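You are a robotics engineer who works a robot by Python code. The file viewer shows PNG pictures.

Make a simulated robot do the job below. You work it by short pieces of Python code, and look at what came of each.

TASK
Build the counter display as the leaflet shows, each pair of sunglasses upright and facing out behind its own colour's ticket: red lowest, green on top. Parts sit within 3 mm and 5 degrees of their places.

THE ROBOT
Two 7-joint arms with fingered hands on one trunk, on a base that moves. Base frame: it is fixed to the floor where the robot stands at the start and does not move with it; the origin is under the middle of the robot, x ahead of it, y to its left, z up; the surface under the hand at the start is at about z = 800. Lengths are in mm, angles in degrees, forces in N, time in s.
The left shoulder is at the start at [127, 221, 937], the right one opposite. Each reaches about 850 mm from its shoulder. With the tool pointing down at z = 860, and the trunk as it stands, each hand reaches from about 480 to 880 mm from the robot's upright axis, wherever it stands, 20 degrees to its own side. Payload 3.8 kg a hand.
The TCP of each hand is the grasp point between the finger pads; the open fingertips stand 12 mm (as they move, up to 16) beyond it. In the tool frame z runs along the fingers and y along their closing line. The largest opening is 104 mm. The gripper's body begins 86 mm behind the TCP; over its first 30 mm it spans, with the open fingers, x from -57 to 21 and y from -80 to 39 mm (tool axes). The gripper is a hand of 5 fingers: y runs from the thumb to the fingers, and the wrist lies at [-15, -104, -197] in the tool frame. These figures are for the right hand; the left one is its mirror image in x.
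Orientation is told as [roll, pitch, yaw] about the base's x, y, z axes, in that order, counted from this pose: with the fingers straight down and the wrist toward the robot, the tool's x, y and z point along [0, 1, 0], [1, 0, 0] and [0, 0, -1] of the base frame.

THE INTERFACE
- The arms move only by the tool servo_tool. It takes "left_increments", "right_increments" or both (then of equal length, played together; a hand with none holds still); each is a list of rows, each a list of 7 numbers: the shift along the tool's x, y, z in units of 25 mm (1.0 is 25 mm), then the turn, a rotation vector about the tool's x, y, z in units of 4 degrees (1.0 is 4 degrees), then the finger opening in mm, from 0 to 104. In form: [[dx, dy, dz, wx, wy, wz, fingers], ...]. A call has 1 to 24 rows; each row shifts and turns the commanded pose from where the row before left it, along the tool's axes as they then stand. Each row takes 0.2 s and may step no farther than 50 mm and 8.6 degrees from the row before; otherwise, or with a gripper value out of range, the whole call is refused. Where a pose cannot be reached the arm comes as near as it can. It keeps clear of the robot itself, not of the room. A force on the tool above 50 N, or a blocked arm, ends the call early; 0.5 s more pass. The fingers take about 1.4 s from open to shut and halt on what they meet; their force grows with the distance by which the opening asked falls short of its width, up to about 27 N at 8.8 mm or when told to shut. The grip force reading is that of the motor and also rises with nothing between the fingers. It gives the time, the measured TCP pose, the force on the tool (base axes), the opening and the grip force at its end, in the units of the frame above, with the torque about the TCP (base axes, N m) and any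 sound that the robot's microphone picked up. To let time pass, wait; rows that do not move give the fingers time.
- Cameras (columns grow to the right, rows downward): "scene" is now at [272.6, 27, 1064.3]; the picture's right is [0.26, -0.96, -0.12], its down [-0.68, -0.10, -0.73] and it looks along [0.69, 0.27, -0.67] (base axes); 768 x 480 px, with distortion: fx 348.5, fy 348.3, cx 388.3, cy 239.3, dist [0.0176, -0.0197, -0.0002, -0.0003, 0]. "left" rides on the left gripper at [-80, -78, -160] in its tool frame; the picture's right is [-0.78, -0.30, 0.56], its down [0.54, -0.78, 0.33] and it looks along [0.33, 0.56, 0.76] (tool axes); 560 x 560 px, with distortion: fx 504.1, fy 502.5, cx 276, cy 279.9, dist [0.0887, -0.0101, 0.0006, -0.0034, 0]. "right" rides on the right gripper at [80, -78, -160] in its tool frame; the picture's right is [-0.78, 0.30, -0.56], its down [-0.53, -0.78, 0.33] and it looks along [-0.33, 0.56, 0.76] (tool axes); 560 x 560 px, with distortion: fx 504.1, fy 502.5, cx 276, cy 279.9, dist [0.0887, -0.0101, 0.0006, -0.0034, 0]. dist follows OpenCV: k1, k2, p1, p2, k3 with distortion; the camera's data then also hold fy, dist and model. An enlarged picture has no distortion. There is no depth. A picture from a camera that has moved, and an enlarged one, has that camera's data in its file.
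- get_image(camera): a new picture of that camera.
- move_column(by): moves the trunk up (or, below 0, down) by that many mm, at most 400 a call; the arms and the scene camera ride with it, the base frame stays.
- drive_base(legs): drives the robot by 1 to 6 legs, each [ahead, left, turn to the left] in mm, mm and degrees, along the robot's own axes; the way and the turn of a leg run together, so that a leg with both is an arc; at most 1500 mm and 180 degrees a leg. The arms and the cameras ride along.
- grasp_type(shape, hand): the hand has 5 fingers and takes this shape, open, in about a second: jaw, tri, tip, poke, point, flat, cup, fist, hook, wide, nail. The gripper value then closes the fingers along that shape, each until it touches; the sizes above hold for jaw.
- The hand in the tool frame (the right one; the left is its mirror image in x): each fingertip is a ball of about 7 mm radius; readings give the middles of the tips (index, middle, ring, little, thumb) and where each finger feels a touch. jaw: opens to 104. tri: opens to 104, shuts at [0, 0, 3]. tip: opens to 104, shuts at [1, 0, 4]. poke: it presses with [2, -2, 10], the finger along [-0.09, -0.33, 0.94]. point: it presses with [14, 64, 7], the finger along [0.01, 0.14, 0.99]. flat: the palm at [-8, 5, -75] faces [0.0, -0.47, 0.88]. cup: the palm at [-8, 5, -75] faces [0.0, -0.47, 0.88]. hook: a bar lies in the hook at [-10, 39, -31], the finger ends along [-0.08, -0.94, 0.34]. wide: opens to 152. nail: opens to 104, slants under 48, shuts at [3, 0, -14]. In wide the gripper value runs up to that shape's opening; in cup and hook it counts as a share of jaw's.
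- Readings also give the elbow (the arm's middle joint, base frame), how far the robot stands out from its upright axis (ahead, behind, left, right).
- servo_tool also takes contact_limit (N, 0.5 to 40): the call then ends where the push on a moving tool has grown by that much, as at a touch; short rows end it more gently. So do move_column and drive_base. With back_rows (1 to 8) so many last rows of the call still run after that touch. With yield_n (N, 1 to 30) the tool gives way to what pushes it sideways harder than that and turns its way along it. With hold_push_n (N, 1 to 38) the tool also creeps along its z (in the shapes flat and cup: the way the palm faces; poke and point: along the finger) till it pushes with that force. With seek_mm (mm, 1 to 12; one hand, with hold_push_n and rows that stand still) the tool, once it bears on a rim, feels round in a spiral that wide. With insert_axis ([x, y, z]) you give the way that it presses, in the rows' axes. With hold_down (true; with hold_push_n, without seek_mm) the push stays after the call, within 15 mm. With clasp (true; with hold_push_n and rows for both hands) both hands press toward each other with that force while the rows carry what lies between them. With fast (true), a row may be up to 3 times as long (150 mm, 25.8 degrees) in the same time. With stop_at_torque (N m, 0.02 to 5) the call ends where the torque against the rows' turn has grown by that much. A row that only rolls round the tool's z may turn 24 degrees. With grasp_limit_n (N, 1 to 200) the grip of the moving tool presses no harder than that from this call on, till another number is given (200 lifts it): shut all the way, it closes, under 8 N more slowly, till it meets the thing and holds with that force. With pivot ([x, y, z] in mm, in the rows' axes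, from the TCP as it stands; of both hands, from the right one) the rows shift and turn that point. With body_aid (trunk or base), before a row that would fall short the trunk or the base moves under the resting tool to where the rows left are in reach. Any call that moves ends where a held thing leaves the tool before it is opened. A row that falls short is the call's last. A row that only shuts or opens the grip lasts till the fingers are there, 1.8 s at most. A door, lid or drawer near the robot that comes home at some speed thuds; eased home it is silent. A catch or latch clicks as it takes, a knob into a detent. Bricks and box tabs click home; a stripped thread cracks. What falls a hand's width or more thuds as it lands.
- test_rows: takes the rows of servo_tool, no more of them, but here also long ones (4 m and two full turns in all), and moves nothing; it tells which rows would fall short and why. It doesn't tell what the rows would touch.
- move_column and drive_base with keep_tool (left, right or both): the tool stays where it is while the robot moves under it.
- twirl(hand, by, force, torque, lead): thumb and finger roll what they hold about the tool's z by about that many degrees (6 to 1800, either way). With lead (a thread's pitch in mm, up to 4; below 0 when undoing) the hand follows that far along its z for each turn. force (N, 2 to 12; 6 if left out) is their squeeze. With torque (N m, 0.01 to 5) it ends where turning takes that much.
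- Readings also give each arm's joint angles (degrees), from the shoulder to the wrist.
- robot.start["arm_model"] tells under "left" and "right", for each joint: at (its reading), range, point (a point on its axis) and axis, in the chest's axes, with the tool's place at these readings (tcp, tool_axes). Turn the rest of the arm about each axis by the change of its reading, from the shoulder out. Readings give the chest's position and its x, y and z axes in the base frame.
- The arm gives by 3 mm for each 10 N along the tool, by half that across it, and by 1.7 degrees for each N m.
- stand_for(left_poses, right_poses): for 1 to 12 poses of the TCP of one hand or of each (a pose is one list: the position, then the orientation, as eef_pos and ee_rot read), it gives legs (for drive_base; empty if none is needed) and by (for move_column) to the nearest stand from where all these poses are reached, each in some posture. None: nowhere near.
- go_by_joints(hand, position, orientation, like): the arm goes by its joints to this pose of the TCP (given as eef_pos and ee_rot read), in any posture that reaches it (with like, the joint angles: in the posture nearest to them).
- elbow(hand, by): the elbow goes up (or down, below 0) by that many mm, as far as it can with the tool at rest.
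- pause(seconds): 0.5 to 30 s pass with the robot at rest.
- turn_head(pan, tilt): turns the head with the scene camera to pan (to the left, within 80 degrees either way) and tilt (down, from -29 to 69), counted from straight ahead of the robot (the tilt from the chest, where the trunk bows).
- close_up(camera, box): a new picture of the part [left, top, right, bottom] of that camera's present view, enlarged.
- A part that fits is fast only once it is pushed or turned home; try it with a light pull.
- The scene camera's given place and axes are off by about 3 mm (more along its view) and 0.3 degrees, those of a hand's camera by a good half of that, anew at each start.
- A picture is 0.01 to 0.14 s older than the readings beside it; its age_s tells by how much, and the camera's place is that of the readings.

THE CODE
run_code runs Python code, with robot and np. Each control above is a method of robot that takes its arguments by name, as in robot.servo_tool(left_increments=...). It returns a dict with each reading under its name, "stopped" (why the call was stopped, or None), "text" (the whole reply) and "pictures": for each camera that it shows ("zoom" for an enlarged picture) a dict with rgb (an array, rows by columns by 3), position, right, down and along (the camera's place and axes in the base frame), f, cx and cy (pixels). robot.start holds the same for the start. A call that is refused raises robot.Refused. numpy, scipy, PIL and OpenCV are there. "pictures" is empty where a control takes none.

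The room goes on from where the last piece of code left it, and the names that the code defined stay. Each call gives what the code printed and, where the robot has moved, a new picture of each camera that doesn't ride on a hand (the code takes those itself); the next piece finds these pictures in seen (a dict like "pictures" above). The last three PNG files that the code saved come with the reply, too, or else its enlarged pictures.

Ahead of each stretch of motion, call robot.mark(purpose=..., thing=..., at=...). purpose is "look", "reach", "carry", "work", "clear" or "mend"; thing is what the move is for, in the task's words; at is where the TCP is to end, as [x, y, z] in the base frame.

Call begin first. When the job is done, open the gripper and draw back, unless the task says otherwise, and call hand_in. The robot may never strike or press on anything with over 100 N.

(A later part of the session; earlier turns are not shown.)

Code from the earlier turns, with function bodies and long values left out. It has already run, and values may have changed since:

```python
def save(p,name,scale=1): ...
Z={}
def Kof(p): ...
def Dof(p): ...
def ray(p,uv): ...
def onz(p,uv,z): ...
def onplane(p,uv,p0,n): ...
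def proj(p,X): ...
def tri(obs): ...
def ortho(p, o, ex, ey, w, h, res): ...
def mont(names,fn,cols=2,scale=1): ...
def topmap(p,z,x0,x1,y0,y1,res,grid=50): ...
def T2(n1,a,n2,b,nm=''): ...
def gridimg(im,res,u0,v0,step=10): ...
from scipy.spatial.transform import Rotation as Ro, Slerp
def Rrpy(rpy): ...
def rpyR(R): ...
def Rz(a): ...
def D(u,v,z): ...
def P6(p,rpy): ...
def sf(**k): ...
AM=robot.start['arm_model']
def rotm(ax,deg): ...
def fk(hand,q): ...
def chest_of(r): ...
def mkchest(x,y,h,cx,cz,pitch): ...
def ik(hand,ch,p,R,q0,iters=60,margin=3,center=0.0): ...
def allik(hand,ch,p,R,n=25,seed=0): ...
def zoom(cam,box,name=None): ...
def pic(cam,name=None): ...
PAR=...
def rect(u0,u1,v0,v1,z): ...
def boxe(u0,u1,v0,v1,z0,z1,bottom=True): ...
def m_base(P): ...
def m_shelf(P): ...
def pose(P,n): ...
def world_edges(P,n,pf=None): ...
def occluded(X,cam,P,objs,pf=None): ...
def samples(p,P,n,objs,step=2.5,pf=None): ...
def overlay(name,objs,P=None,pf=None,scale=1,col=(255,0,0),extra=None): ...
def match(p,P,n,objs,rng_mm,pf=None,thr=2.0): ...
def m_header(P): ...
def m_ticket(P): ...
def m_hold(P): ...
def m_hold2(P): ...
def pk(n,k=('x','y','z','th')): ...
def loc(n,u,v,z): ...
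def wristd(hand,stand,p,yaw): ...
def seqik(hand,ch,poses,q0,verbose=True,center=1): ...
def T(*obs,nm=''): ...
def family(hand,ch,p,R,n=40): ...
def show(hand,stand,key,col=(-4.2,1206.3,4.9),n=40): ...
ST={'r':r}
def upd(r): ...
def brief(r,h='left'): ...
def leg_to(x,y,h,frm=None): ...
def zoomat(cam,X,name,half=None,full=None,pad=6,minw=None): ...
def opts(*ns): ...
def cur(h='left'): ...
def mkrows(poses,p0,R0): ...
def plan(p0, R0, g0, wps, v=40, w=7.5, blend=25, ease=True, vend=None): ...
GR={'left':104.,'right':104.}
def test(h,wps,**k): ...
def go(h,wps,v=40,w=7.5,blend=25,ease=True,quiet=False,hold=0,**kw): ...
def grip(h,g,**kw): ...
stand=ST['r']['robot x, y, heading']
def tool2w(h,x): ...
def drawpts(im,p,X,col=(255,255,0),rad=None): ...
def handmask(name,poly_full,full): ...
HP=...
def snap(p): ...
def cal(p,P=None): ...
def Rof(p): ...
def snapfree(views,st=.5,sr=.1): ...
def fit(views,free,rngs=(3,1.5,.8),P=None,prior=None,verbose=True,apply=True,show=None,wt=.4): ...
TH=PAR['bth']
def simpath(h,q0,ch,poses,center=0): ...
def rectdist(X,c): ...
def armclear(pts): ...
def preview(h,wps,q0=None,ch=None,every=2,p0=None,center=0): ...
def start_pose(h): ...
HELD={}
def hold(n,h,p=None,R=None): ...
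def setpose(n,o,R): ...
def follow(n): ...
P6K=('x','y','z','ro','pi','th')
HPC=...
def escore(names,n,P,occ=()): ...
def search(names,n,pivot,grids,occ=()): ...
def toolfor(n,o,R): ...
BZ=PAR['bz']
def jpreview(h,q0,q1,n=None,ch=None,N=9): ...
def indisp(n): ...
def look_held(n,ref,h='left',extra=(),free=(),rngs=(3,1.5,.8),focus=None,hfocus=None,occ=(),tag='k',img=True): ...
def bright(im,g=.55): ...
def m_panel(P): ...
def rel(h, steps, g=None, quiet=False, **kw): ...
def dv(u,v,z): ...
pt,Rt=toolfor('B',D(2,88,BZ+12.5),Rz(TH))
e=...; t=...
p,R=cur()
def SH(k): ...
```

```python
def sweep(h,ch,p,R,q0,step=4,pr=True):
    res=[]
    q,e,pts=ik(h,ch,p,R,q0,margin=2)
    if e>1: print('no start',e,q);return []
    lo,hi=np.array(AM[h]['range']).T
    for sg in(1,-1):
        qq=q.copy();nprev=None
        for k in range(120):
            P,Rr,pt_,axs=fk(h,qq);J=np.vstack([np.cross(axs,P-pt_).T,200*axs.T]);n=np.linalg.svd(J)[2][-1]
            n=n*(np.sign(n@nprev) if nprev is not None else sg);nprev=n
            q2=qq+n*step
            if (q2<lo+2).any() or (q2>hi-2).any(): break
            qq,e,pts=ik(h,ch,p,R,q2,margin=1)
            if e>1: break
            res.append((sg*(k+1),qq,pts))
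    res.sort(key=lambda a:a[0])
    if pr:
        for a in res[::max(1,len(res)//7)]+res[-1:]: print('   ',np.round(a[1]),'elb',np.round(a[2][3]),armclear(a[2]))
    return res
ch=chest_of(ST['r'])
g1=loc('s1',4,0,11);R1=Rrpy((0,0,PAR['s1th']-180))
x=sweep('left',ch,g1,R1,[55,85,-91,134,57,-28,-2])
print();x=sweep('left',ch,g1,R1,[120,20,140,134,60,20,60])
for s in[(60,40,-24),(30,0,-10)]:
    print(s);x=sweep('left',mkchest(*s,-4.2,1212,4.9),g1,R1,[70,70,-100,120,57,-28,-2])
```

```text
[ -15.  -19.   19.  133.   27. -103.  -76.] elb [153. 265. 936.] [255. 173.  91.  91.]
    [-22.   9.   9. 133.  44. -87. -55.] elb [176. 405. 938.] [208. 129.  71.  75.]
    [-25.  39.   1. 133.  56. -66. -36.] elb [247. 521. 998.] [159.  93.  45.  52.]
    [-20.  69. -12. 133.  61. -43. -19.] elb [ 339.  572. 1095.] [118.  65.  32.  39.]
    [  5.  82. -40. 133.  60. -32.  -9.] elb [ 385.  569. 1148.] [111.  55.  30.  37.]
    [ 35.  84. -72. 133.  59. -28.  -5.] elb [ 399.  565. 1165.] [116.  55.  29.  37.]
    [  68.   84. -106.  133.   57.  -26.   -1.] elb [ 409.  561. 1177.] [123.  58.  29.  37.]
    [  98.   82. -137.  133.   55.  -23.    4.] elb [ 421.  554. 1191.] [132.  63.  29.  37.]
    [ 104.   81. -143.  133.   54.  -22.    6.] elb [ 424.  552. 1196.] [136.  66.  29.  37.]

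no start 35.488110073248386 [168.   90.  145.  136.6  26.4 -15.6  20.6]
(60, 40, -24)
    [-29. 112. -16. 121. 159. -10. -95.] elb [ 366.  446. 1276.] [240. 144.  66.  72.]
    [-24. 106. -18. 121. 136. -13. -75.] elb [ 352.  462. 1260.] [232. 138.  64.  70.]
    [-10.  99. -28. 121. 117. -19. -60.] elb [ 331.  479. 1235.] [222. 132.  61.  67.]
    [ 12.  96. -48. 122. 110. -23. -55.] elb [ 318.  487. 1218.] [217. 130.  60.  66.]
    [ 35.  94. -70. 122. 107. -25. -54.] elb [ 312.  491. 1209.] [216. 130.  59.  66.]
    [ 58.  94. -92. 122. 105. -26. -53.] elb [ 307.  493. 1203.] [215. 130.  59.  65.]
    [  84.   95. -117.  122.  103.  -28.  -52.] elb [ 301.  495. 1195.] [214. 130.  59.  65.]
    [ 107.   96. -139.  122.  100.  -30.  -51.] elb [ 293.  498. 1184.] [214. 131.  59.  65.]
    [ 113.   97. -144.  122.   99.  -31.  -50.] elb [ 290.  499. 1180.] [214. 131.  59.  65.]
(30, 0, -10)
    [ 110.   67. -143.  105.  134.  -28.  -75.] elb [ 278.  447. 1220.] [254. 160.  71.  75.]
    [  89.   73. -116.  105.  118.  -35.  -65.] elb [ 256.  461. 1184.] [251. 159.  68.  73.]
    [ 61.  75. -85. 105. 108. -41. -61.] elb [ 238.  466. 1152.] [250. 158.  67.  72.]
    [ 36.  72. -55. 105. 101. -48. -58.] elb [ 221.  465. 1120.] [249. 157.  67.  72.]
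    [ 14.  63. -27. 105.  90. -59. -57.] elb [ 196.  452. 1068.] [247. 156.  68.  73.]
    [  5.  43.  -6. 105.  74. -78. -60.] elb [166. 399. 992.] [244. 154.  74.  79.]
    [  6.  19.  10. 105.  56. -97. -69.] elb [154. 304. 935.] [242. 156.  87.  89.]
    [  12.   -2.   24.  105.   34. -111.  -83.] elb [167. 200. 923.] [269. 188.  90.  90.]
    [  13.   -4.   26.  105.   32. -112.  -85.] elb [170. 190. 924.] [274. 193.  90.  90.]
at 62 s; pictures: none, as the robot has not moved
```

```python
for zc in(1320,1360):
  for du in(0,-15):
    print(zc,du);chh=mkchest(*stand,-20,zc,1)
    x=sweep('left',chh,g1+dv(du,0,0),R1,[70,70,-100,120,57,-28,-2],pr=False)
    for a in x[-1:]+x[len(x)//2:len(x)//2+1]+x[:1]: print('   ',np.round(a[1]),'elb',np.round(a[2][3]),armclear(a[2]))
chh=mkchest(*stand,-20,1330,1)
x=sweep('left',chh,SH(0)+dv(4,0,11),Rrpy((0,0,TH-180)),[81,27,-99,103,111,-68,-81])
```

```text
1320 0
    [  84.   59. -144.  113.  -18.  -11.   82.] elb [ 482.  480. 1276.] [210. 117.  40.  48.]
    [ 13.  67. -61. 113.  56. -25. -16.] elb [ 380.  545. 1187.] [148.  77.  38.  45.]
    [-17. -20.  22. 113.  26. -87. -87.] elb [ 146.  269. 1046.] [312. 213.  90.  90.]
1320 -15
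    [  83.   59. -144.  115.  -18.  -13.   81.] elb [ 481.  481. 1273.] [207. 114.  45.  53.]
    [  9.  66. -58. 115.  51. -26. -13.] elb [ 371.  548. 1183.] [149.  83.  48.  55.]
    [-20. -20.  21. 115.  27. -86. -87.] elb [ 131.  272. 1051.] [325. 226.  92.  92.]
1360 0
    [  78.   52. -144.  105.  -44.  -13.  110.] elb [ 492.  453. 1293.] [227. 130.  50.  56.]
    [ 23.  64. -76. 105.  54. -18. -14.] elb [ 396.  528. 1218.] [168.  88.  41.  48.]
    [-15. -21.  25. 105.  26. -82. -92.] elb [ 153.  264. 1085.] [327. 226.  90.  90.]
1360 -15
    [  77.   52. -144.  107.  -40.  -15.  106.] elb [ 491.  453. 1290.] [225. 127.  53.  60.]
    [ 17.  63. -71. 107.  49. -20. -11.] elb [ 385.  532. 1212.] [167.  92.  50.  58.]
    [-18. -20.  22. 107.  27. -80. -91.] elb [ 138.  272. 1088.] [338. 236.  92.  92.]
    [  12.   -5.  -29.   84.   35. -112. -110.] elb [ 293.  255. 1051.] [205. 205. 227. 205.]
    [  20.    5.  -42.   84.   53. -104. -101.] elb [ 343.  286. 1059.] [157. 157. 195. 157.]
    [ 30.  14. -57.  84.  68. -94. -95.] elb [ 395.  305. 1084.] [121. 121. 175. 121.]
    [ 42.  19. -74.  84.  82. -83. -93.] elb [ 440.  310. 1120.] [103. 103. 170. 103.]
    [ 55.  21. -91.  84.  96. -71. -92.] elb [ 476.  302. 1163.] [125. 125. 180. 125.]
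    [  70.   18. -110.   84.  113.  -59.  -96.] elb [ 502.  278. 1216.] [180. 180. 213. 180.]
    [  81.   13. -125.   84.  130.  -50. -102.] elb [ 510.  249. 1260.] [233. 232. 249. 232.]
    [  89.    6. -137.   84.  149.  -44. -113.] elb [ 505.  215. 1297.] [279. 278. 285. 276.]
    [  93.    1. -143.   84.  160.  -42. -119.] elb [ 498.  196. 1314.] [299. 301. 304. 296.]
at 62 s; pictures: none, as the robot has not moved
```

```python
ch=chest_of(ST['r']);qR=np.array(ST['r']['right_joint angles'])
show('right',stand,('s1',g1,R1),n=40)
show('right',stand,('sh0rev',SH(0)+dv(4,0,11),Rrpy((0,0,TH-180))),n=40)
q=preview('right',[(np.array([480,170,1150]),R1,0),(g1,R1,0),(g1+[0,0,160],R1,0),(SH(0)+dv(4,0,150),Rrpy((0,0,TH-180)),0),(SH(0)+dv(4,0,11),Rrpy((0,0,TH-180)),0)],every=4)
print('left, lowest shelf, plain grip')
x=sweep('left',ch,SH(0)+dv(4,0,11),Rrpy((0,0,TH)),[115,-10,-125,120,75,-85,155])
```

```text
right [128.0, 132.7, -24.0] s1 0
right [128.0, 132.7, -24.0] sh0rev 7
     [ 117.   -5. -137.   98.  -36.   70.   33.] [ 340. -156. 1294.]
     [ 75.  17. -94.  98. -81. 106.  54.] [ 295. -244. 1104.]
[ 532. -113. 1251.] [ 113.   30.  -70.  102. -105.  107. -108.] e0 elb [ 245. -300. 1304.] [638. 705. 593. 593.]
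[ 505.   34. 1199.] [126.   5. -85.  96. -90. 114. -61.] e0 elb [ 298. -183. 1362.] [637. 585. 427. 427.]
[ 480.  168. 1137.] [130. -22. -92.  76. -72. 114. -30.] e11 elb [ 317.  -48. 1358.] [547. 463. 303. 303.]
[476. 174. 982.] [ 99. -22. -96.  84. -97. 114. -19.] e19 elb [ 360.  -67. 1224.] [491. 387. 184. 184.]
[472. 177. 830.] [  66.  -22. -100.   74. -131.  114.  -25.] e18 elb [ 328.  -54. 1079.] [452. 346. 125. 125.]
[472. 176. 961.] [  94.  -22.  -97.   84. -100.  114.  -18.] e20 elb [ 360.  -68. 1205.] [485. 380. 172. 172.]
[445. 121. 982.] [ 104.  -20. -101.   82.  -76.  114.    6.] e0 elb [ 358.  -79. 1247.] [510. 407. 192. 192.]
[416.  60. 990.] [ 103.   -5. -100.   91.  -63.  111.   32.] e0 elb [ 350. -155. 1245.] [580. 480. 267. 267.]
[387.  -1. 997.] [ 103.   14. -100.  102.  -54.  103.   53.] e0 elb [ 314. -241. 1247.] [636. 574. 366. 366.]
[384.  -8. 860.] [  91.   12. -111.   97.  -67.   92.   50.] e0 elb [ 318. -235. 1180.] [627. 555. 355. 355.]
left, lowest shelf, plain grip
    [ 127.  -21. -131.  121.   83.  -66.  167.] elb [ 410.  108. 1336.] [292. 387. 391. 378.]
    [ 121.  -16. -129.  121.   79.  -73.  166.] elb [ 439.  121. 1314.] [285. 360. 370. 355.]
    [ 114.  -11. -127.  121.   74.  -80.  164.] elb [ 464.  136. 1288.] [273. 330. 348. 328.]
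    [ 106.   -5. -124.  121.   68.  -89.  161.] elb [ 490.  156. 1249.] [250. 287. 319. 287.]
    [  99.   -0. -120.  121.   63.  -96.  158.] elb [ 503.  172. 1218.] [230. 255. 299. 255.]
    [  93.    3. -117.  121.   57. -102.  154.] elb [ 510.  188. 1186.] [207. 224. 280. 224.]
    [  86.    6. -113.  121.   52. -107.  150.] elb [ 513.  203. 1154.] [184. 195. 264. 195.]
    [  79.    9. -109.  121.   46. -112.  146.] elb [ 510.  218. 1123.] [163. 170. 251. 170.]
    [  79.    9. -109.  121.   46. -112.  146.] elb [ 510.  218. 1123.] [163. 170. 251. 170.]
at 62 s; pictures: none, as the robot has not moved
```

```python
p,R=cur();R2=Rrpy((0,0,PAR['s2th']));g2=loc('s2',4,0,11)
q=preview('left',[(p+[0,0,100],R,0),(g2+[-60,-60,190],R2,0),(g2,R2,0)],every=3)
q=preview('left',[(g2+[0,0,150],R2,0),(np.array([600,200,1040]),Rrpy((0,0,-50)),0),(SH(0)+dv(4,40,170),Rrpy((0,0,TH)),0),(SH(0)+dv(4,0,11),Rrpy((0,0,TH)),0)],q0=q,every=3)
r=go('left',[(p+[0,0,100],R,36),(p+[60,70,110],R,50)])
robot.mark(purpose='reach',thing='first shelf',at=[float(x) for x in g2])
r=upd(robot.grasp_type(shape='tri',hand='left'));GR['left']=104
```

```text
[494.  95. 966.] [ 92.  77. -99. 135.  93. -41. -16.] e0 elb [ 445.  534. 1200.] [136. 116. 107. 110.]
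[ 532.  133. 1023.] [ 98.  84. -93. 132. 107. -52. -24.] e0 elb [ 421.  554. 1211.] [151. 145. 146. 145.]
[ 613.  213. 1014.] [ 97.  89. -93. 117. 115. -58. -41.] e0 elb [ 399.  569. 1209.] [156. 143. 143. 142.]
[ 694.  293. 1005.] [ 97.  87. -93.  98. 119. -64. -54.] e0 elb [ 408.  563. 1209.] [153. 142. 147. 141.]
[736. 335. 919.] [ 88.  81. -98.  81. 127. -59. -71.] e0 elb [ 432.  545. 1197.] [135. 119. 125. 117.]
[769. 368. 814.] [  75.   67. -100.   55.  143.  -57.  -92.] e0 elb [ 473.  499. 1157.] [ 91.  82. 109.  80.]
[769. 368. 854.] [  80.   71. -100.   61.  138.  -59.  -87.] e0 elb [ 464.  513. 1174.] [108.  99. 118.  96.]
[761. 360. 964.] [ 94.  79. -97.  74. 127. -67. -71.] e0 elb [ 439.  540. 1204.] [141. 134. 148. 133.]
[ 683.  283. 1003.] [ 98.  92. -95. 109. 107. -55. -30.] e0 elb [ 386.  576. 1208.] [159. 139. 140. 139.]
[ 603.  204. 1037.] [101.  93. -91. 133.  83. -58.  17.] e0 elb [ 383.  578. 1210.] [163. 154. 154. 157.]
[ 518.  137. 1032.] [  42.   53.  -29.  143.   52. -105.   55.] e24 elb [ 462.  468. 1076.] [21. 21. 62. 21.]
[ 432.   72. 1024.] [  96.   34.  -87.  143.   65. -114.  121.] e14 elb [ 541.  336. 1216.] [155. 161. 206. 161.]
[380.  20. 975.] [ 101.   11. -101.  134.   71. -112.  152.] e0 elb [ 525.  225. 1237.] [212. 231. 280. 231.]
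[384.  -8. 860.] [  92.    3. -116.  121.   57. -102.  154.] e0 elb [ 511.  190. 1182.] [205. 221. 278. 221.]
stop: None | pos [552.7, 166.8, 1038.3] [-0.9, -5.4, -92.7] F [-0.1, 1.4, -0.1] T [0.0, 0.06, -0.01] gap 48.3 grip 0.0 
   q [94.8, 88.2, -87.4, 127.1, 116.1, -56.5, -36.3] elbow [401.0, 566.6, 1208.6] base [128.0, 132.7, -24.0] chest [121.6, 131.8, 1212.3]
   >> left joints allow a turn about the tool's z of: [160.0, -40.0]
   >> stops so far: 1
   off [-1.4  1.1  0.9]
at 65 s; pictures: scene
```

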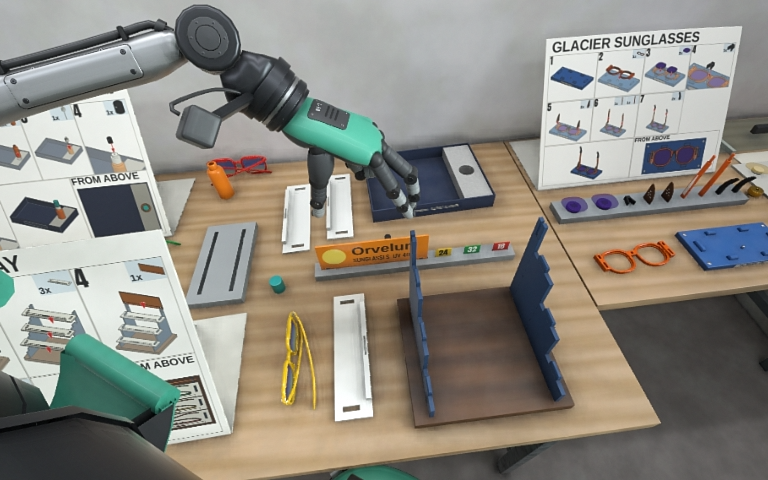

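```python
ch=chest_of(ST['r'])
x=sweep('left',ch,g2,R2,[75,67,-100,55,143,-57,-92],pr=False)
for a in x[::6]: print('   ',np.round(a[1]),'elb',np.round(a[2][3]),armclear(a[2]))
r=go('left',[(g2+[-30,-30,150],R2,40),(g2+[0,0,70],R2,26)],v=45,hold=1)
print(armclear(fk('left',r['left_joint angles'])[2]@ch[1].T+ch[0]))
```

```text
[  92.   64. -130.   55.  162.  -54. -100.] elb [ 487.  486. 1184.] [118. 110. 128. 105.]
    [  82.   66. -112.   55.  150.  -55.  -95.] elb [ 478.  495. 1168.] [102.  94. 117.  90.]
    [ 69.  67. -91.  55. 138. -58. -91.] elb [ 469.  501. 1149.] [ 83.  74. 104.  73.]
    [ 58.  67. -73.  55. 128. -61. -88.] elb [ 462.  503. 1132.] [67. 57. 94. 57.]
    [ 48.  64. -54.  55. 118. -65. -85.] elb [ 455.  502. 1113.] [50. 38. 85. 38.]
    [ 39.  60. -36.  55. 106. -69. -83.] elb [ 448.  496. 1090.] [36. 16. 78. 17.]
    [ 33.  54. -19.  55.  93. -75. -82.] elb [ 442.  484. 1065.] [30.  7. 77.  6.]
    [ 31.  47.  -3.  55.  79. -82. -82.] elb [ 439.  462. 1041.] [24.  7. 81. 10.]
    [ 31.  38.  11.  55.  64. -90. -85.] elb [ 440.  434. 1021.] [19.  8. 87.  8.]
    [ 35.  30.  25.  55.  48. -96. -89.] elb [ 446.  400. 1009.] [15.  8. 91.  9.]
    [  40.   23.   38.   55.   31. -101.  -95.] elb [ 456.  367. 1008.] [13. 10. 94. 11.]
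    [  46.   17.   51.   55.   14. -104. -102.] elb [ 468.  336. 1016.] [38. 36. 97. 34.]
    [  53.   12.   64.   55.   -2. -104. -109.] elb [ 482.  310. 1033.] [ 65.  62. 103.  58.]
    [  61.   10.   77.   55.  -19. -103. -117.] elb [ 497.  291. 1057.] [ 85.  80. 110.  74.]
    [  69.    9.   90.   55.  -36. -100. -123.] elb [ 511.  280. 1086.] [ 99.  94. 119.  87.]
    [  77.   10.  104.   55.  -52.  -94. -129.] elb [ 524.  279. 1118.] [113. 108. 129. 100.]
    [  85.   13.  117.   55.  -68.  -88. -132.] elb [ 534.  288. 1151.] [126. 122. 140. 114.]
    [  93.   18.  131.   55.  -84.  -80. -134.] elb [ 540.  307. 1181.] [138. 135. 150. 126.]
    [  99.   24.  144.   55. -100.  -73. -134.] elb [ 541.  334. 1205.] [147. 145. 159. 135.]
stop: None | pos [771.6, 366.9, 883.3] [-0.2, -0.2, -80.8] F [-0.2, -0.2, -0.3] T [-0.02, -0.02, 0.0] gap 26.9 grip 0.1 
   q [84.8, 73.0, -100.0, 63.5, 135.7, -61.5, -83.3] elbow [460.7, 520.2, 1179.1] base [128.0, 132.7, -24.0] chest [122.8, 132.4, 1210.3]
   >> left joints allow a turn about the tool's z of: [40.0, -230.0]
   >> stops so far: 1
   off [ 2.6 -1.3 -0.7]
[119. 111. 128. 109.]
at 67 s; pictures: scene
```

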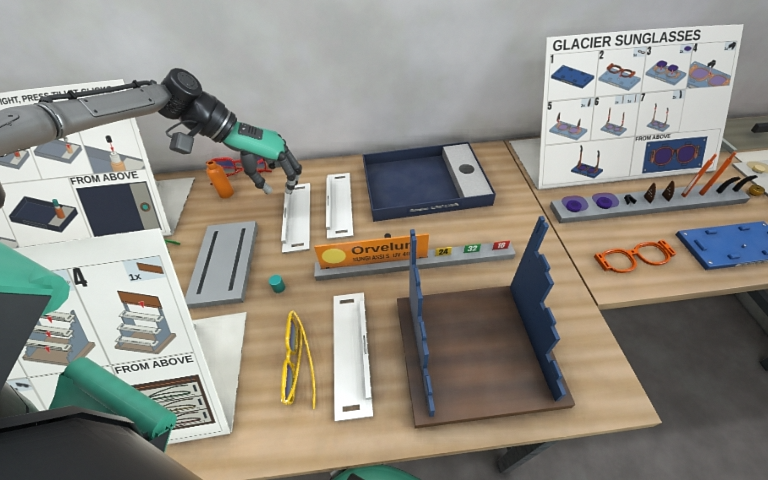

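```python
r=upd(robot.elbow(hand='left',by=22));brief(r)
r=go('left',[(g2+[0,0,14],R2,24)],v=25,hold=1)
print(armclear(fk('left',r['left_joint angles'])[2]@ch[1].T+ch[0]))
F=pic('left','m1');handmask('m1',HP,F);zoom('left',[200,230,560,560],'m2');handmask('m2',HP,F);S=pic('scene');zoomat('scene',opts('s2','s3'),'m3',full=S)
vs=[('m1',['s2','s3'],[]),('m2',['s2'],[]),('m3',['s2','s3'],['H'])];SP=snapfree(vs)
fit(vs,list(SP),prior=SP,show=lambda k:True)
mont([drawpts(overlay('m2',['s2']),Z['m2'],tool2w('left',r['left_fingertips']),rad=5),overlay('m3',['s2','s3'])],'m1.png')
```

```text
stop: None | pos [771.5, 366.6, 883.2] [-0.2, -0.3, -80.8] F [0.5, -0.7, -0.1] T [0.0, -0.01, 0.03] gap 25.9 grip 0.0 
   q [94.5, 71.3, -115.3, 62.7, 143.0, -59.2, -86.7] elbow [466.4, 512.7, 1198.8] base [128.0, 132.7, -24.0] chest [121.0, 132.9, 1214.7]
   >> stops so far: 1
stop: None | pos [768.7, 368.7, 827.4] [-0.2, 0.4, -80.9] F [0.0, 0.5, 0.5] T [0.01, 0.03, -0.04] gap 24.1 grip 0.1 
   q [84.2, 68.2, -110.7, 58.1, 146.2, -56.0, -92.0] elbow [472.8, 504.0, 1173.0] base [128.0, 132.7, -24.0] chest [121.0, 132.9, 1209.7]
   >> left joints allow a turn about the tool's z of: [30.0, -40.0]
   >> stops so far: 1
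   off [-0.3  0.5 -0.6]
[109. 100. 120.  96.]
n38tx=0.68(0.28) n38ty=1.13(0.23) n38tz=0.08(0.20) n38rx=-0.13(0.06) n38ry=0.07(0.06) n38rz=0.06(0.04) n37tx=0.05(0.40) n37ty=-0.30(0.35) n37tz=0.09(0.30) n37rx=-0.01(0.03) n37ry=0.03(0.03) n37rz=-0.02(0.03)
m1/s2:133,0.06 m1/s3:124,0.10 m2/s2:125,0.08 m3/s2:238,0.10 m3/s3:266,0.06
at 70 s; pictures: scene, m1.png
```

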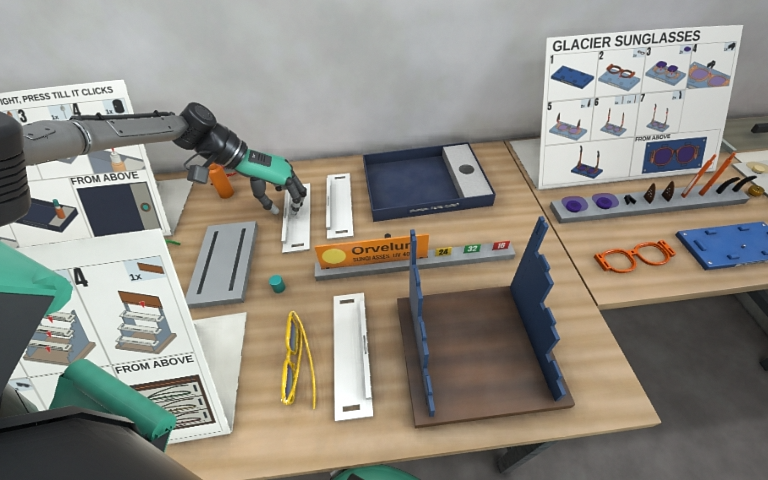

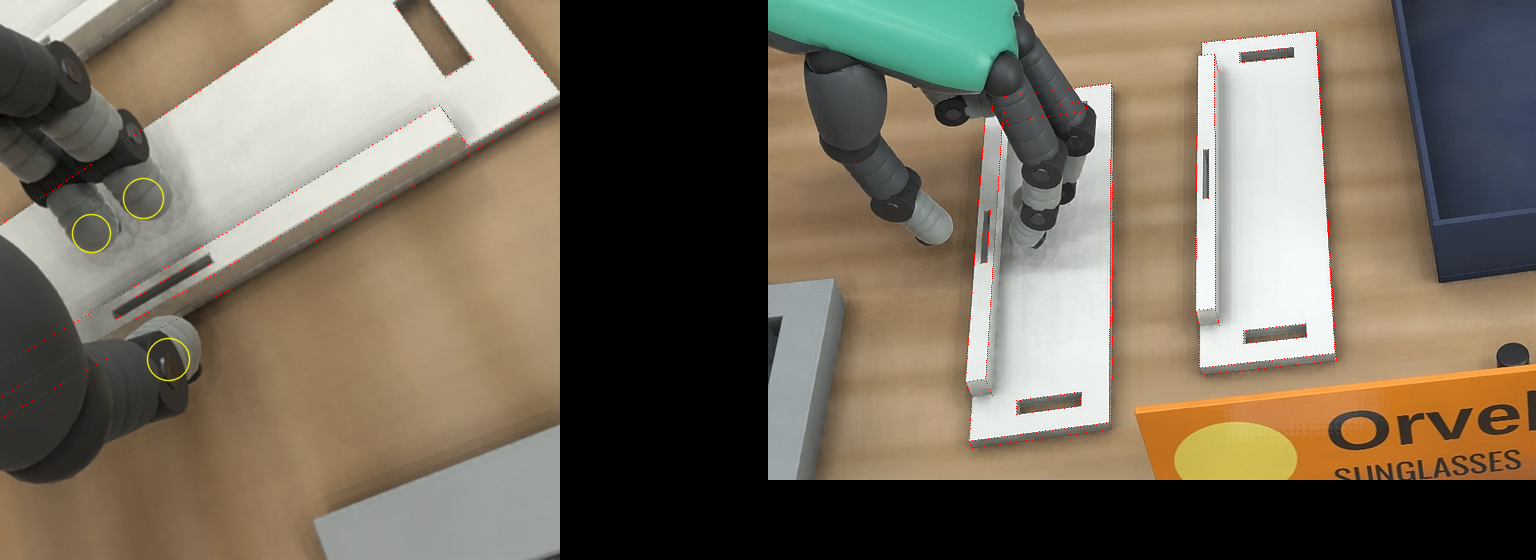

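```python
r=rel('left',[dv(0,0,-5)]*2+[dv(0,0,-2)]*6,g=18,contact_limit=2.5)
print(r['left_fingertips'])
```

```text
stop: stopped in row 6 (left hand): the force on the tool changed by as much as was asked; the commanded pose now lies on the row's line, as far along as the tool got | pos [769.3, 368.6, 816.2] [-0.1, 0.3, -80.8] F [-0.9, 0.4, 2.0] T [-0.03, 0.0, 0.03] gap 17.1 grip 0.1 
   q [78.5, 66.9, -104.9, 55.4, 145.0, -56.5, -92.8] elbow [476.2, 499.2, 1160.2] base [128.0, 132.7, -24.0] chest [120.4, 132.3, 1211.6]
   >> left_touch: [[-7.8, 17.3, 11.8], -, -, -, -]
   >> left joints allow a turn about the tool's z of: [30.0, -40.0]
   >> stops so far: 1
   >> stopped in row 6 (left hand): the force on the tool changed by as much as was asked; the commanded pose now lies on the row's line, as far along as the tool got
   moved [  0.6  -0.2 -11.2]
[[-10.0, 16.0, 3.6], [9.0, 15.8, 3.9], [24.9, -7.5, -55.2], [36.5, -8.0, -61.9], [0.0, -16.3, 3.3]]
at 71 s; pictures: scene
```

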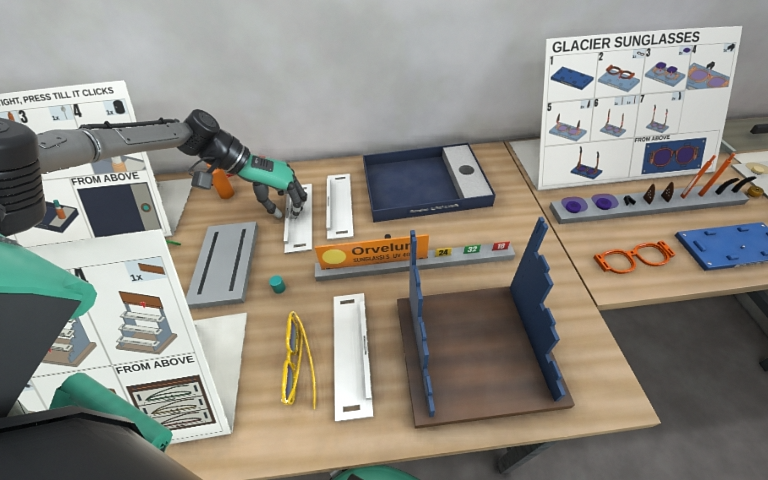

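```python
r=grip('left',0)
hold('s2','left')
robot.mark(purpose='carry',thing='first shelf',at=[float(x) for x in SH(0)+dv(4,0,12)])
r=rel('left',[dv(0,0,4),dv(0,0,8),dv(0,0,8),dv(0,0,0),dv(0,0,0)])
follow('s2');F=pic('left','k1');handmask('k1',HPC,F);zoom('left',[200,230,560,560],'k3');handmask('k3',HPC,F);S=pic('scene');zoomat('scene',opts('s2','s3'),'k2',full=S)
mont([overlay('k3',['s2']),overlay('k2',['s2','s3'])],'m1.png')
```

```text
stop: None | pos [768.5, 369.4, 817.6] [-0.1, 0.1, -80.7] F [-0.2, 0.1, 2.6] T [-0.03, 0.0, 0.03] gap 2.2 grip 27.0 
   q [78.5, 67.0, -104.8, 55.7, 145.0, -56.3, -92.7] elbow [477.5, 499.6, 1163.1] base [128.0, 132.7, -24.0] chest [120.5, 132.2, 1211.6]
   >> left_touch: [[-10.7, 4.8, 6.2], [9.1, 4.0, 3.6], -, -, [-0.4, -4.4, 3.1]]
   >> left joints allow a turn about the tool's z of: [30.0, -40.0]
   >> stops so far: 1
   tips [[-12.5, 6.4, 4.3], [8.3, 7.6, 3.5], [25.0, -6.9, -57.8], [35.7, -8.5, -63.9], [0.1, -9.0, 2.5]]
stop: None | pos [767.9, 370.1, 836.5] [-0.2, 0.3, -80.8] F [0.1, 0.7, -1.6] T [0.01, 0.01, 0.02] gap 2.1 grip 27.0 
   q [81.2, 69.5, -104.5, 59.3, 141.9, -57.1, -89.6] elbow [468.7, 508.7, 1167.1] base [128.0, 132.7, -24.0] chest [120.9, 132.3, 1211.6]
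   >> left_touch: [[-9.0, 5.2, 3.7], [13.1, 3.2, 3.2], -, -, [-0.2, -3.6, 4.0]]
   >> left joints allow a turn about the tool's z of: [30.0, -40.0]
   >> stops so far: 1
   moved [-0.5  0.8 18.9]
at 74 s; pictures: scene, m1.png
```

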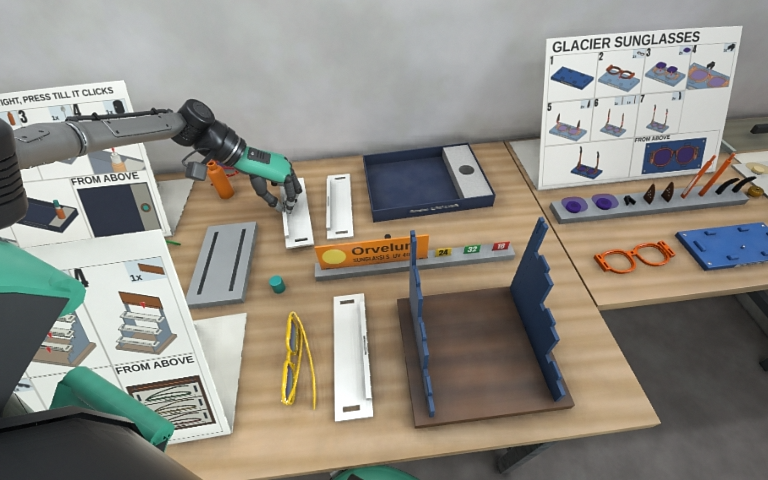

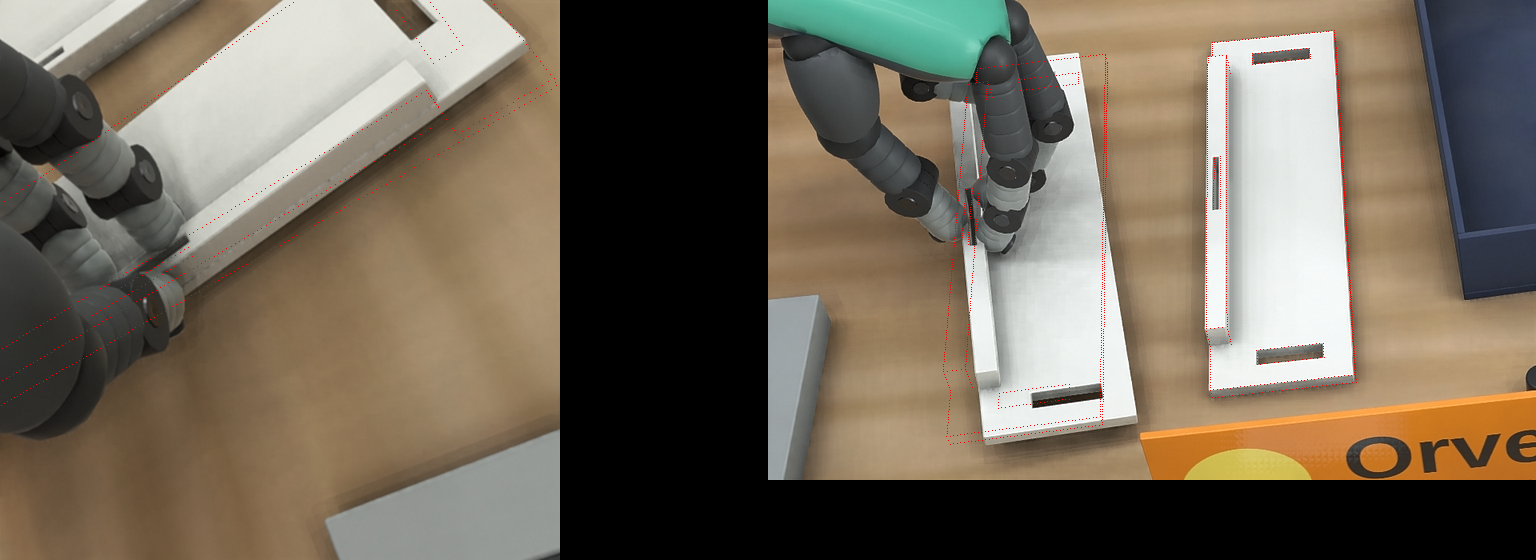

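```python
search(['k1','k2','k3'],'s2',cur()[0]-[0,0,3],[np.arange(-3,3.1,1.5),np.arange(-8,8.1,2),np.arange(3,10,1.)])
vs=[('k1',['s2','s3'],[]),('k3',['s2'],[]),('k2',['s2','s3'],['H'])];SP=snapfree(vs)
fit(vs,pk('s2',P6K)+list(SP),prior=SP);hold('s2','left')
def touches(n,h='left'):
    o,R=pose(PAR,n);r=ST['r']
    print('tips in part',(tool2w(h,r[h+'_fingertips'])[[0,1,4]]-o)@R)
    if h+'_touch' in r: print('touch in part',[np.round((tool2w(h,t)-o)@R,1).tolist() for t in r[h+'_touch'] if t is not None and not isinstance(t,str)])
print(ST['r'].get('left_touch'));touches('s2')
zoomat('scene',[cur()[0]],'k4',minw=64)
mont([overlay('k3',['s2']),overlay('k4',['s2'])],'m1.png')
```

```text
[(np.float32(7.9330554), (np.float64(0.0), np.float64(6.0), np.float64(7.0))), (np.float32(7.9718456), (np.float64(-1.5), np.float64(6.0), np.float64(6.0))), (np.float32(8.059374), (np.float64(-1.5), np.float64(4.0), np.float64(6.0)))]
s2x=766.96(0.11) s2y=371.73(0.06) s2z=822.60(0.16) s2ro=1.98(0.06) s2pi=6.11(0.15) s2th=-74.19(0.05)
k1/s2:136,0.10 k1/s3:132,0.08 k3/s2:87,0.09 k2/s2:206,0.07 k2/s3:265,0.08
[[-9.0, 5.2, 3.7], [13.1, 3.2, 3.2], None, None, [-0.2, -3.6, 4.0]]
tips in part [[ 8.5 -9.3 11.1]
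 [ 8.7 13.7 11.7]
 [-8.7  2.4 11.6]]
touch in part [[4.8, -8.7, 11.1], [5.3, 13.5, 10.8], [-2.8, 1.0, 9.6]]
at 74 s; pictures: m1.png
```

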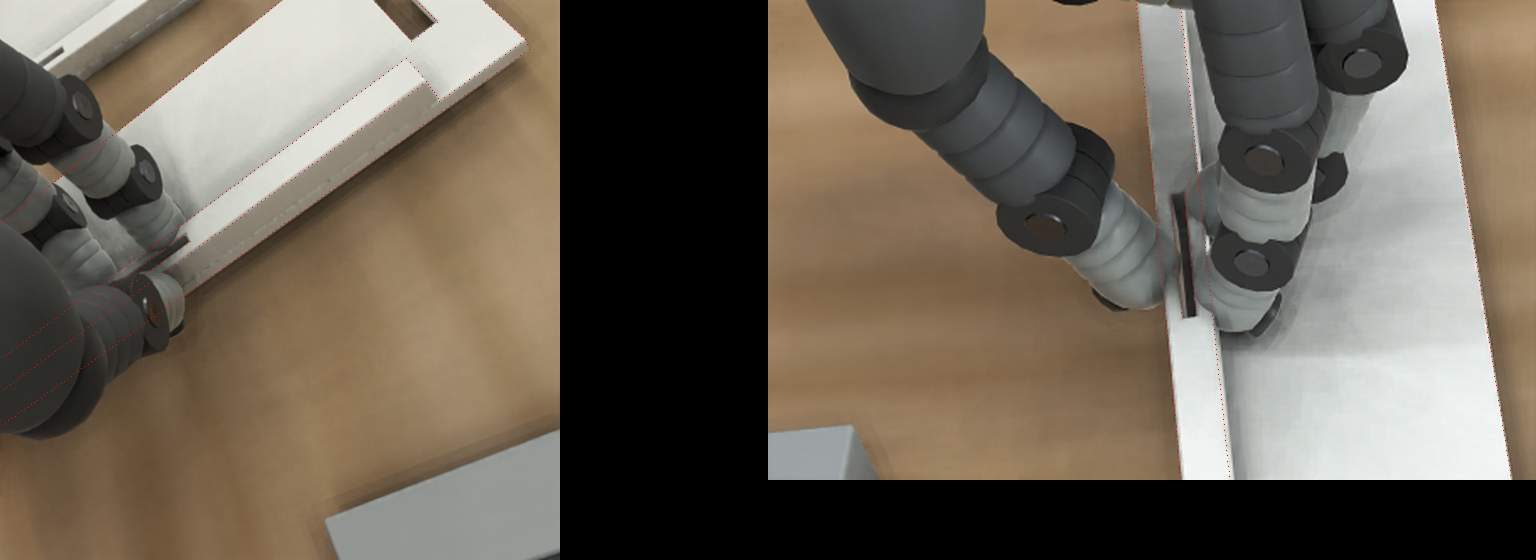

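```python
h0=HELD['s2']
r=upd(robot.pause(seconds=2.5));brief(r)
follow('s2');F=pic('left','k1');handmask('k1',HPC,F);zoom('left',[200,230,560,560],'k3');handmask('k3',HPC,F);S=pic('scene');zoomat('scene',opts('s2','s3'),'k2',full=S)
SP=snapfree(vs);fit(vs,pk('s2',P6K)+list(SP),prior=SP);hold('s2','left');touches('s2')
print(HELD['s2'][1]-h0[1],np.degrees(Ro.from_matrix(HELD['s2'][2]@h0[2].T).as_rotvec()))
zoomat('scene',[cur()[0]],'k4',minw=64)
tp=tool2w('left',r['left_fingertips'])[[0,1,4]]
mont([drawpts(Z['k3']['rgb'],Z['k3'],tp,rad=6),drawpts(Z['k4']['rgb'],Z['k4'],tp,rad=6)],'m1.png')
```

```text
stop: None | pos [767.8, 370.1, 836.3] [-0.2, 0.3, -80.8] F [-0.2, 0.3, 0.1] T [0.0, 0.0, -0.01] gap 0.3 grip 26.9 
   q [81.2, 69.5, -104.5, 59.3, 141.9, -57.1, -89.6] elbow [468.7, 508.7, 1167.1] base [128.0, 132.7, -24.0] chest [120.9, 132.3, 1211.6]
   >> left_touch: [[-8.4, 1.2, 3.3], [8.2, 6.9, 4.2], -, -, [3.2, -3.4, 3.0]]
   >> stops so far: 1
s2x=767.30(0.21) s2y=371.39(0.12) s2z=821.20(0.26) s2ro=1.99(0.12) s2pi=6.69(0.56) s2th=-74.53(0.09)
k1/s2:20,0.40 k1/s3:134,0.09 k3/s2:16,0.31 k2/s2:75,0.31 k2/s3:265,0.09
tips in part [[ 3.6 -8.5 11.7]
 [10.6  6.1 12.4]
 [-7.7  5.6 11.9]]
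touch in part [[0.2, -7.9, 12.2], [7.8, 7.9, 11.6], [-3.1, 4.1, 11.7]]
[0.4 0.4 1.2] [ 0.6 -0.1  0.3]
at 76 s; pictures: scene, m1.png
```

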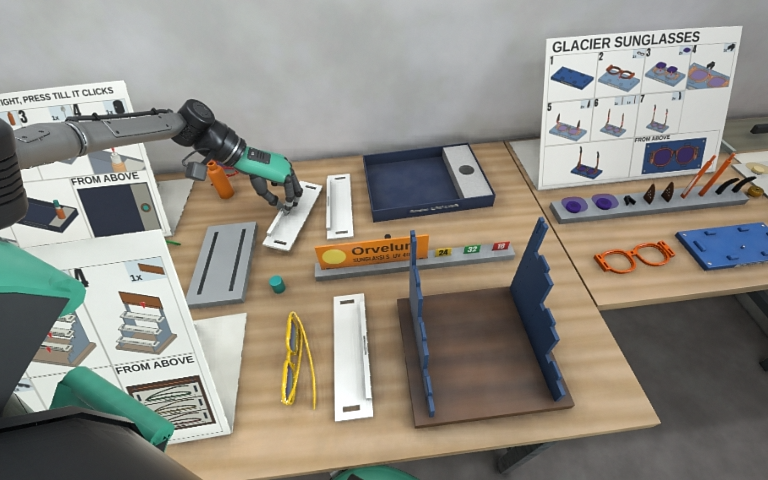

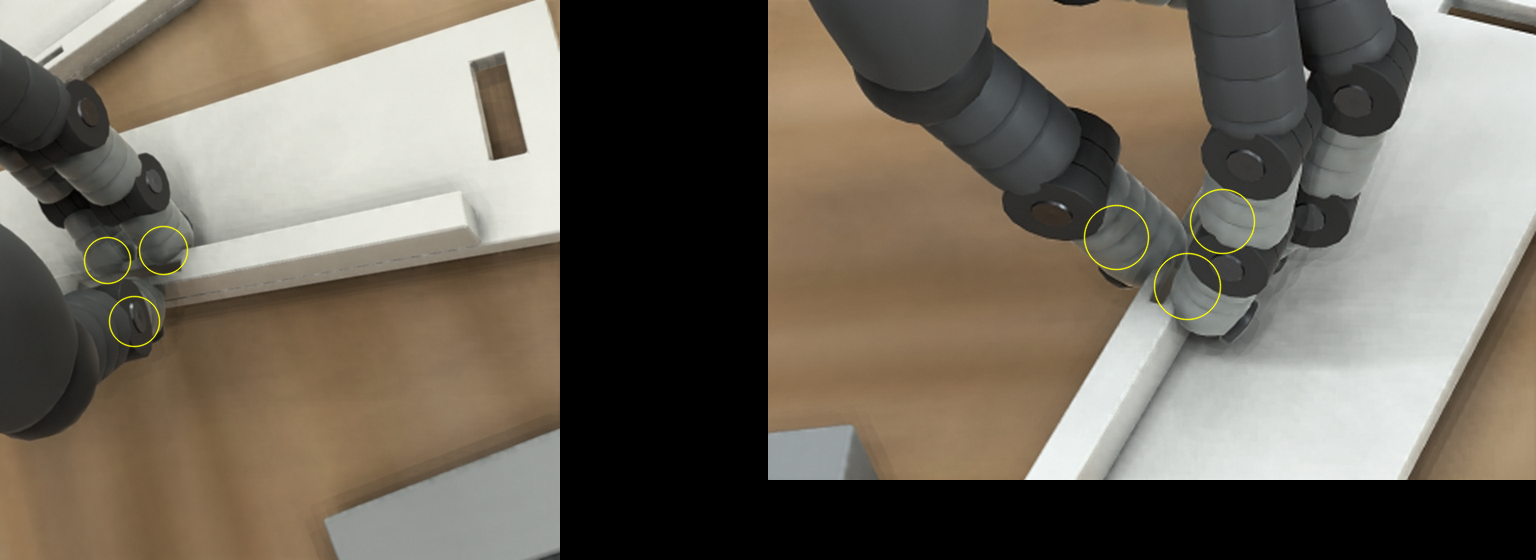

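```python
follow('s2')
search(['k1','k2','k3'],'s2',cur()[0]-[0,0,3],[np.arange(-3,3.1,1.5),np.arange(-6,6.1,3),np.arange(-32,-18,1.5)])
SP=snapfree(vs);fit(vs,pk('s2',P6K)+list(SP),prior=SP,rngs=(4,2,1));hold('s2','left');touches('s2')
print({k:round(PAR[k],2) for k in SP})
P1=fit([('k1',['s2'],[]),('k3',['s2'],[])],pk('s2',P6K),apply=False)
P2=fit([('k2',['s2'],[])],pk('s2',P6K),apply=False)
print(ST['r']['left_fingertips'])
mont([overlay('k3',['s2']),overlay('k2',['s2','s3'])],'m1.png')
```

```text
[(np.float32(7.524885), (np.float64(-1.5), np.float64(3.0), np.float64(-26.0))), (np.float32(7.74005), (np.float64(0.0), np.float64(0.0), np.float64(-26.0))), (np.float32(7.8654966), (np.float64(-3.0), np.float64(3.0), np.float64(-26.0)))]
s2x=764.47(0.14) s2y=373.16(0.09) s2z=822.74(0.23) s2ro=-2.77(0.08) s2pi=8.94(0.21) s2th=-100.41(0.07)
k1/s2:73,0.12 k1/s3:133,0.09 k3/s2:72,0.09 k2/s2:168,0.08 k2/s3:265,0.09
tips in part [[ 7.9 -3.3 10.6]
 [ 7.9 12.9 11.8]
 [-8.3  4.6 10.5]]
touch in part [[4.7, -4.2, 11.0], [4.6, 13.3, 10.8], [-3.5, 5.2, 10.4]]
{'n41tx': np.float64(-0.09), 'n41ty': np.float64(0.13), 'n41tz': np.float64(0.71), 'n41rx': np.float64(-0.05), 'n41ry': np.float64(0.0), 'n41rz': np.float64(-0.02), 'n39tx': np.float64(0.11), 'n39ty': np.float64(-0.2), 'n39tz': np.float64(-0.04), 'n39rx': np.float64(-0.0), 'n39ry': np.float64(0.03), 'n39rz': np.float64(-0.03)}
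s2x=764.37(0.10) s2y=373.90(0.30) s2z=824.74(0.90) s2ro=-2.66(0.61) s2pi=9.59(0.29) s2th=-100.22(0.33)
k1/s2:71,0.05 k3/s2:69,0.05
s2x=764.79(1.16) s2y=373.24(0.49) s2z=822.38(1.00) s2ro=-2.72(0.14) s2pi=8.74(0.50) s2th=-100.45(0.09)
k2/s2:168,0.07
[[-8.6, 4.5, 4.2], [6.7, 10.0, 3.7], [25.2, -3.3, -65.8], [36.8, -5.5, -71.5], [4.2, -8.1, 2.2]]
at 76 s; pictures: m1.png
```

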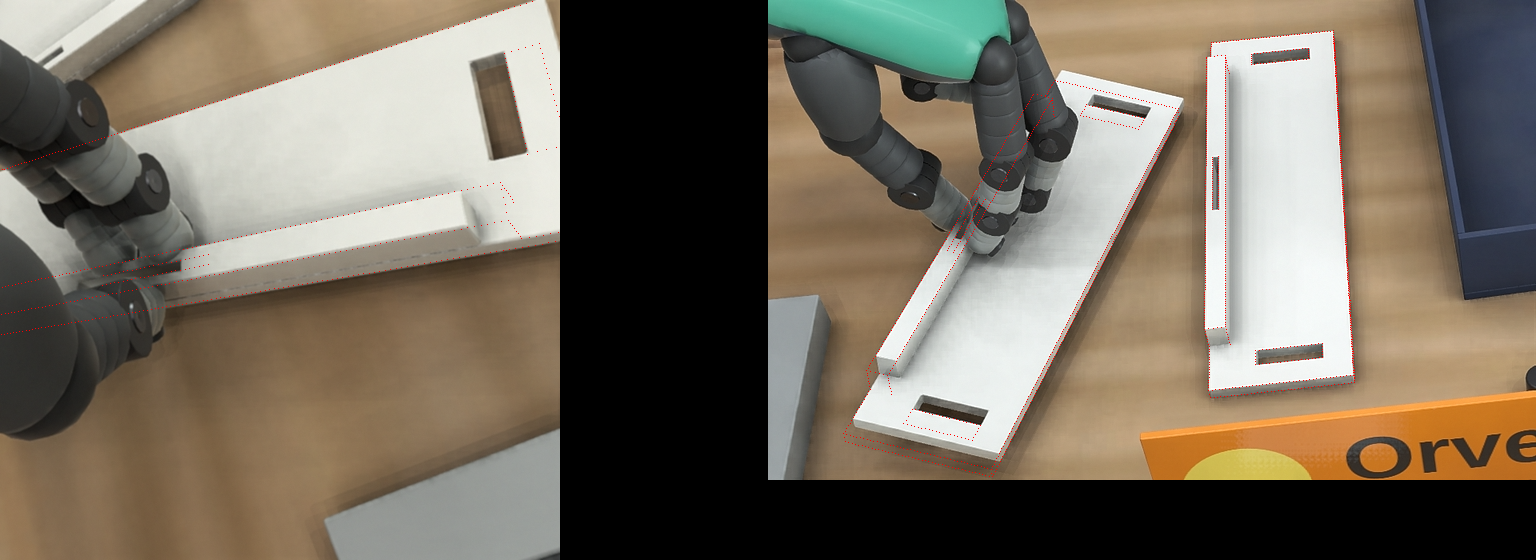

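```python
robot.mark(purpose='mend',thing='first shelf, steady the grip',at=[float(x) for x in cur()[0]])
r=rel('left',[dv(0,0,-3)]*2+[dv(0,0,0)]*6,grasp_limit_n=9)
print(r['left_fingertips'])
def reacq(n,h='left',yaws=np.arange(-9,9.1,1.5),pit=(-6,-3,0,3,6),rol=(-3,0,3),ref=(),occ=(),focus=None,img=True,do_follow=True):
    if do_follow: follow(n)
    poly=HPC if h=='left' else [(552-x,y) for x,y in HPC]
    F=pic(h,'k1');handmask('k1',poly,F);zoom(h,[200,230,560,560] if h=='left' else [0,230,360,560],'k3');handmask('k3',poly,F);S=pic('scene');zoomat('scene',opts(n) if focus is None else focus,'k2',full=S)
    search(['k1','k2'],n,cur(h)[0]-[0,0,5],[rol,pit,yaws],occ=occ)
    vs=[(k,[n]+list(ref),list(occ)) for k in('k1','k2','k3')];SP=snapfree(vs)
    fit(vs,pk(n,P6K)+list(SP),prior=SP,rngs=(6,3,1.5,.8));hold(n,h);touches(n,h)
    if img: mont([overlay('k3',[n]+list(ref)),overlay('k2',[n]+list(ref))],'m1.png')
HELD['s2']=h0
reacq('s2',yaws=np.arange(-30,5,1.5),pit=(-6,-2,2,6),ref=['s3'],focus=opts('s2','s3'))
```

```text
stop: None | pos [768.5, 367.1, 829.3] [-0.2, 0.3, -80.8] F [-1.3, 0.3, -0.5] T [-0.01, -0.04, 0.0] gap 3.4 grip 9.0 
   q [80.1, 68.7, -104.3, 58.3, 142.5, -56.8, -90.4] elbow [468.5, 507.2, 1167.9] base [128.0, 132.7, -24.0] chest [120.9, 132.3, 1211.6]
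   >> left_touch: [[-8.7, 3.9, 3.5], [7.7, 2.0, 2.6], -, -, [-1.4, -4.1, 3.9]]
   >> left joints allow a turn about the tool's z of: [30.0, -40.0]
   >> stops so far: 1
   moved [ 0.3 -3.1 -7. ]
[[-9.9, 9.1, 5.8], [8.9, 7.8, 2.2], [25.2, -3.3, -65.8], [36.8, -5.5, -71.5], [-2.5, -9.9, 3.2]]
[(np.float32(4.1200843), (0, 2, np.float64(-3.0))), (np.float32(4.31719), (3, -2, np.float64(-3.0))), (np.float32(4.421998), (0, 2, np.float64(-1.5)))]
s2x=767.40(0.11) s2y=372.14(0.07) s2z=815.12(0.17) s2ro=2.19(0.08) s2pi=6.77(0.16) s2th=-74.57(0.05)
k1/s2:135,0.14 k1/s3:133,0.09 k2/s2:207,0.12 k2/s3:264,0.07 k3/s2:89,0.06 k3/s3:17,0.15
tips in part [[ 12.  -10.7  10.3]
 [ 12.4   8.2  13.2]
 [ -6.2  -1.3  10.4]]
touch in part [[6.7, -8.9, 11.9], [6.5, 7.6, 12.1], [-0.3, -0.8, 10.4]]
at 78 s; pictures: scene, m1.png
```

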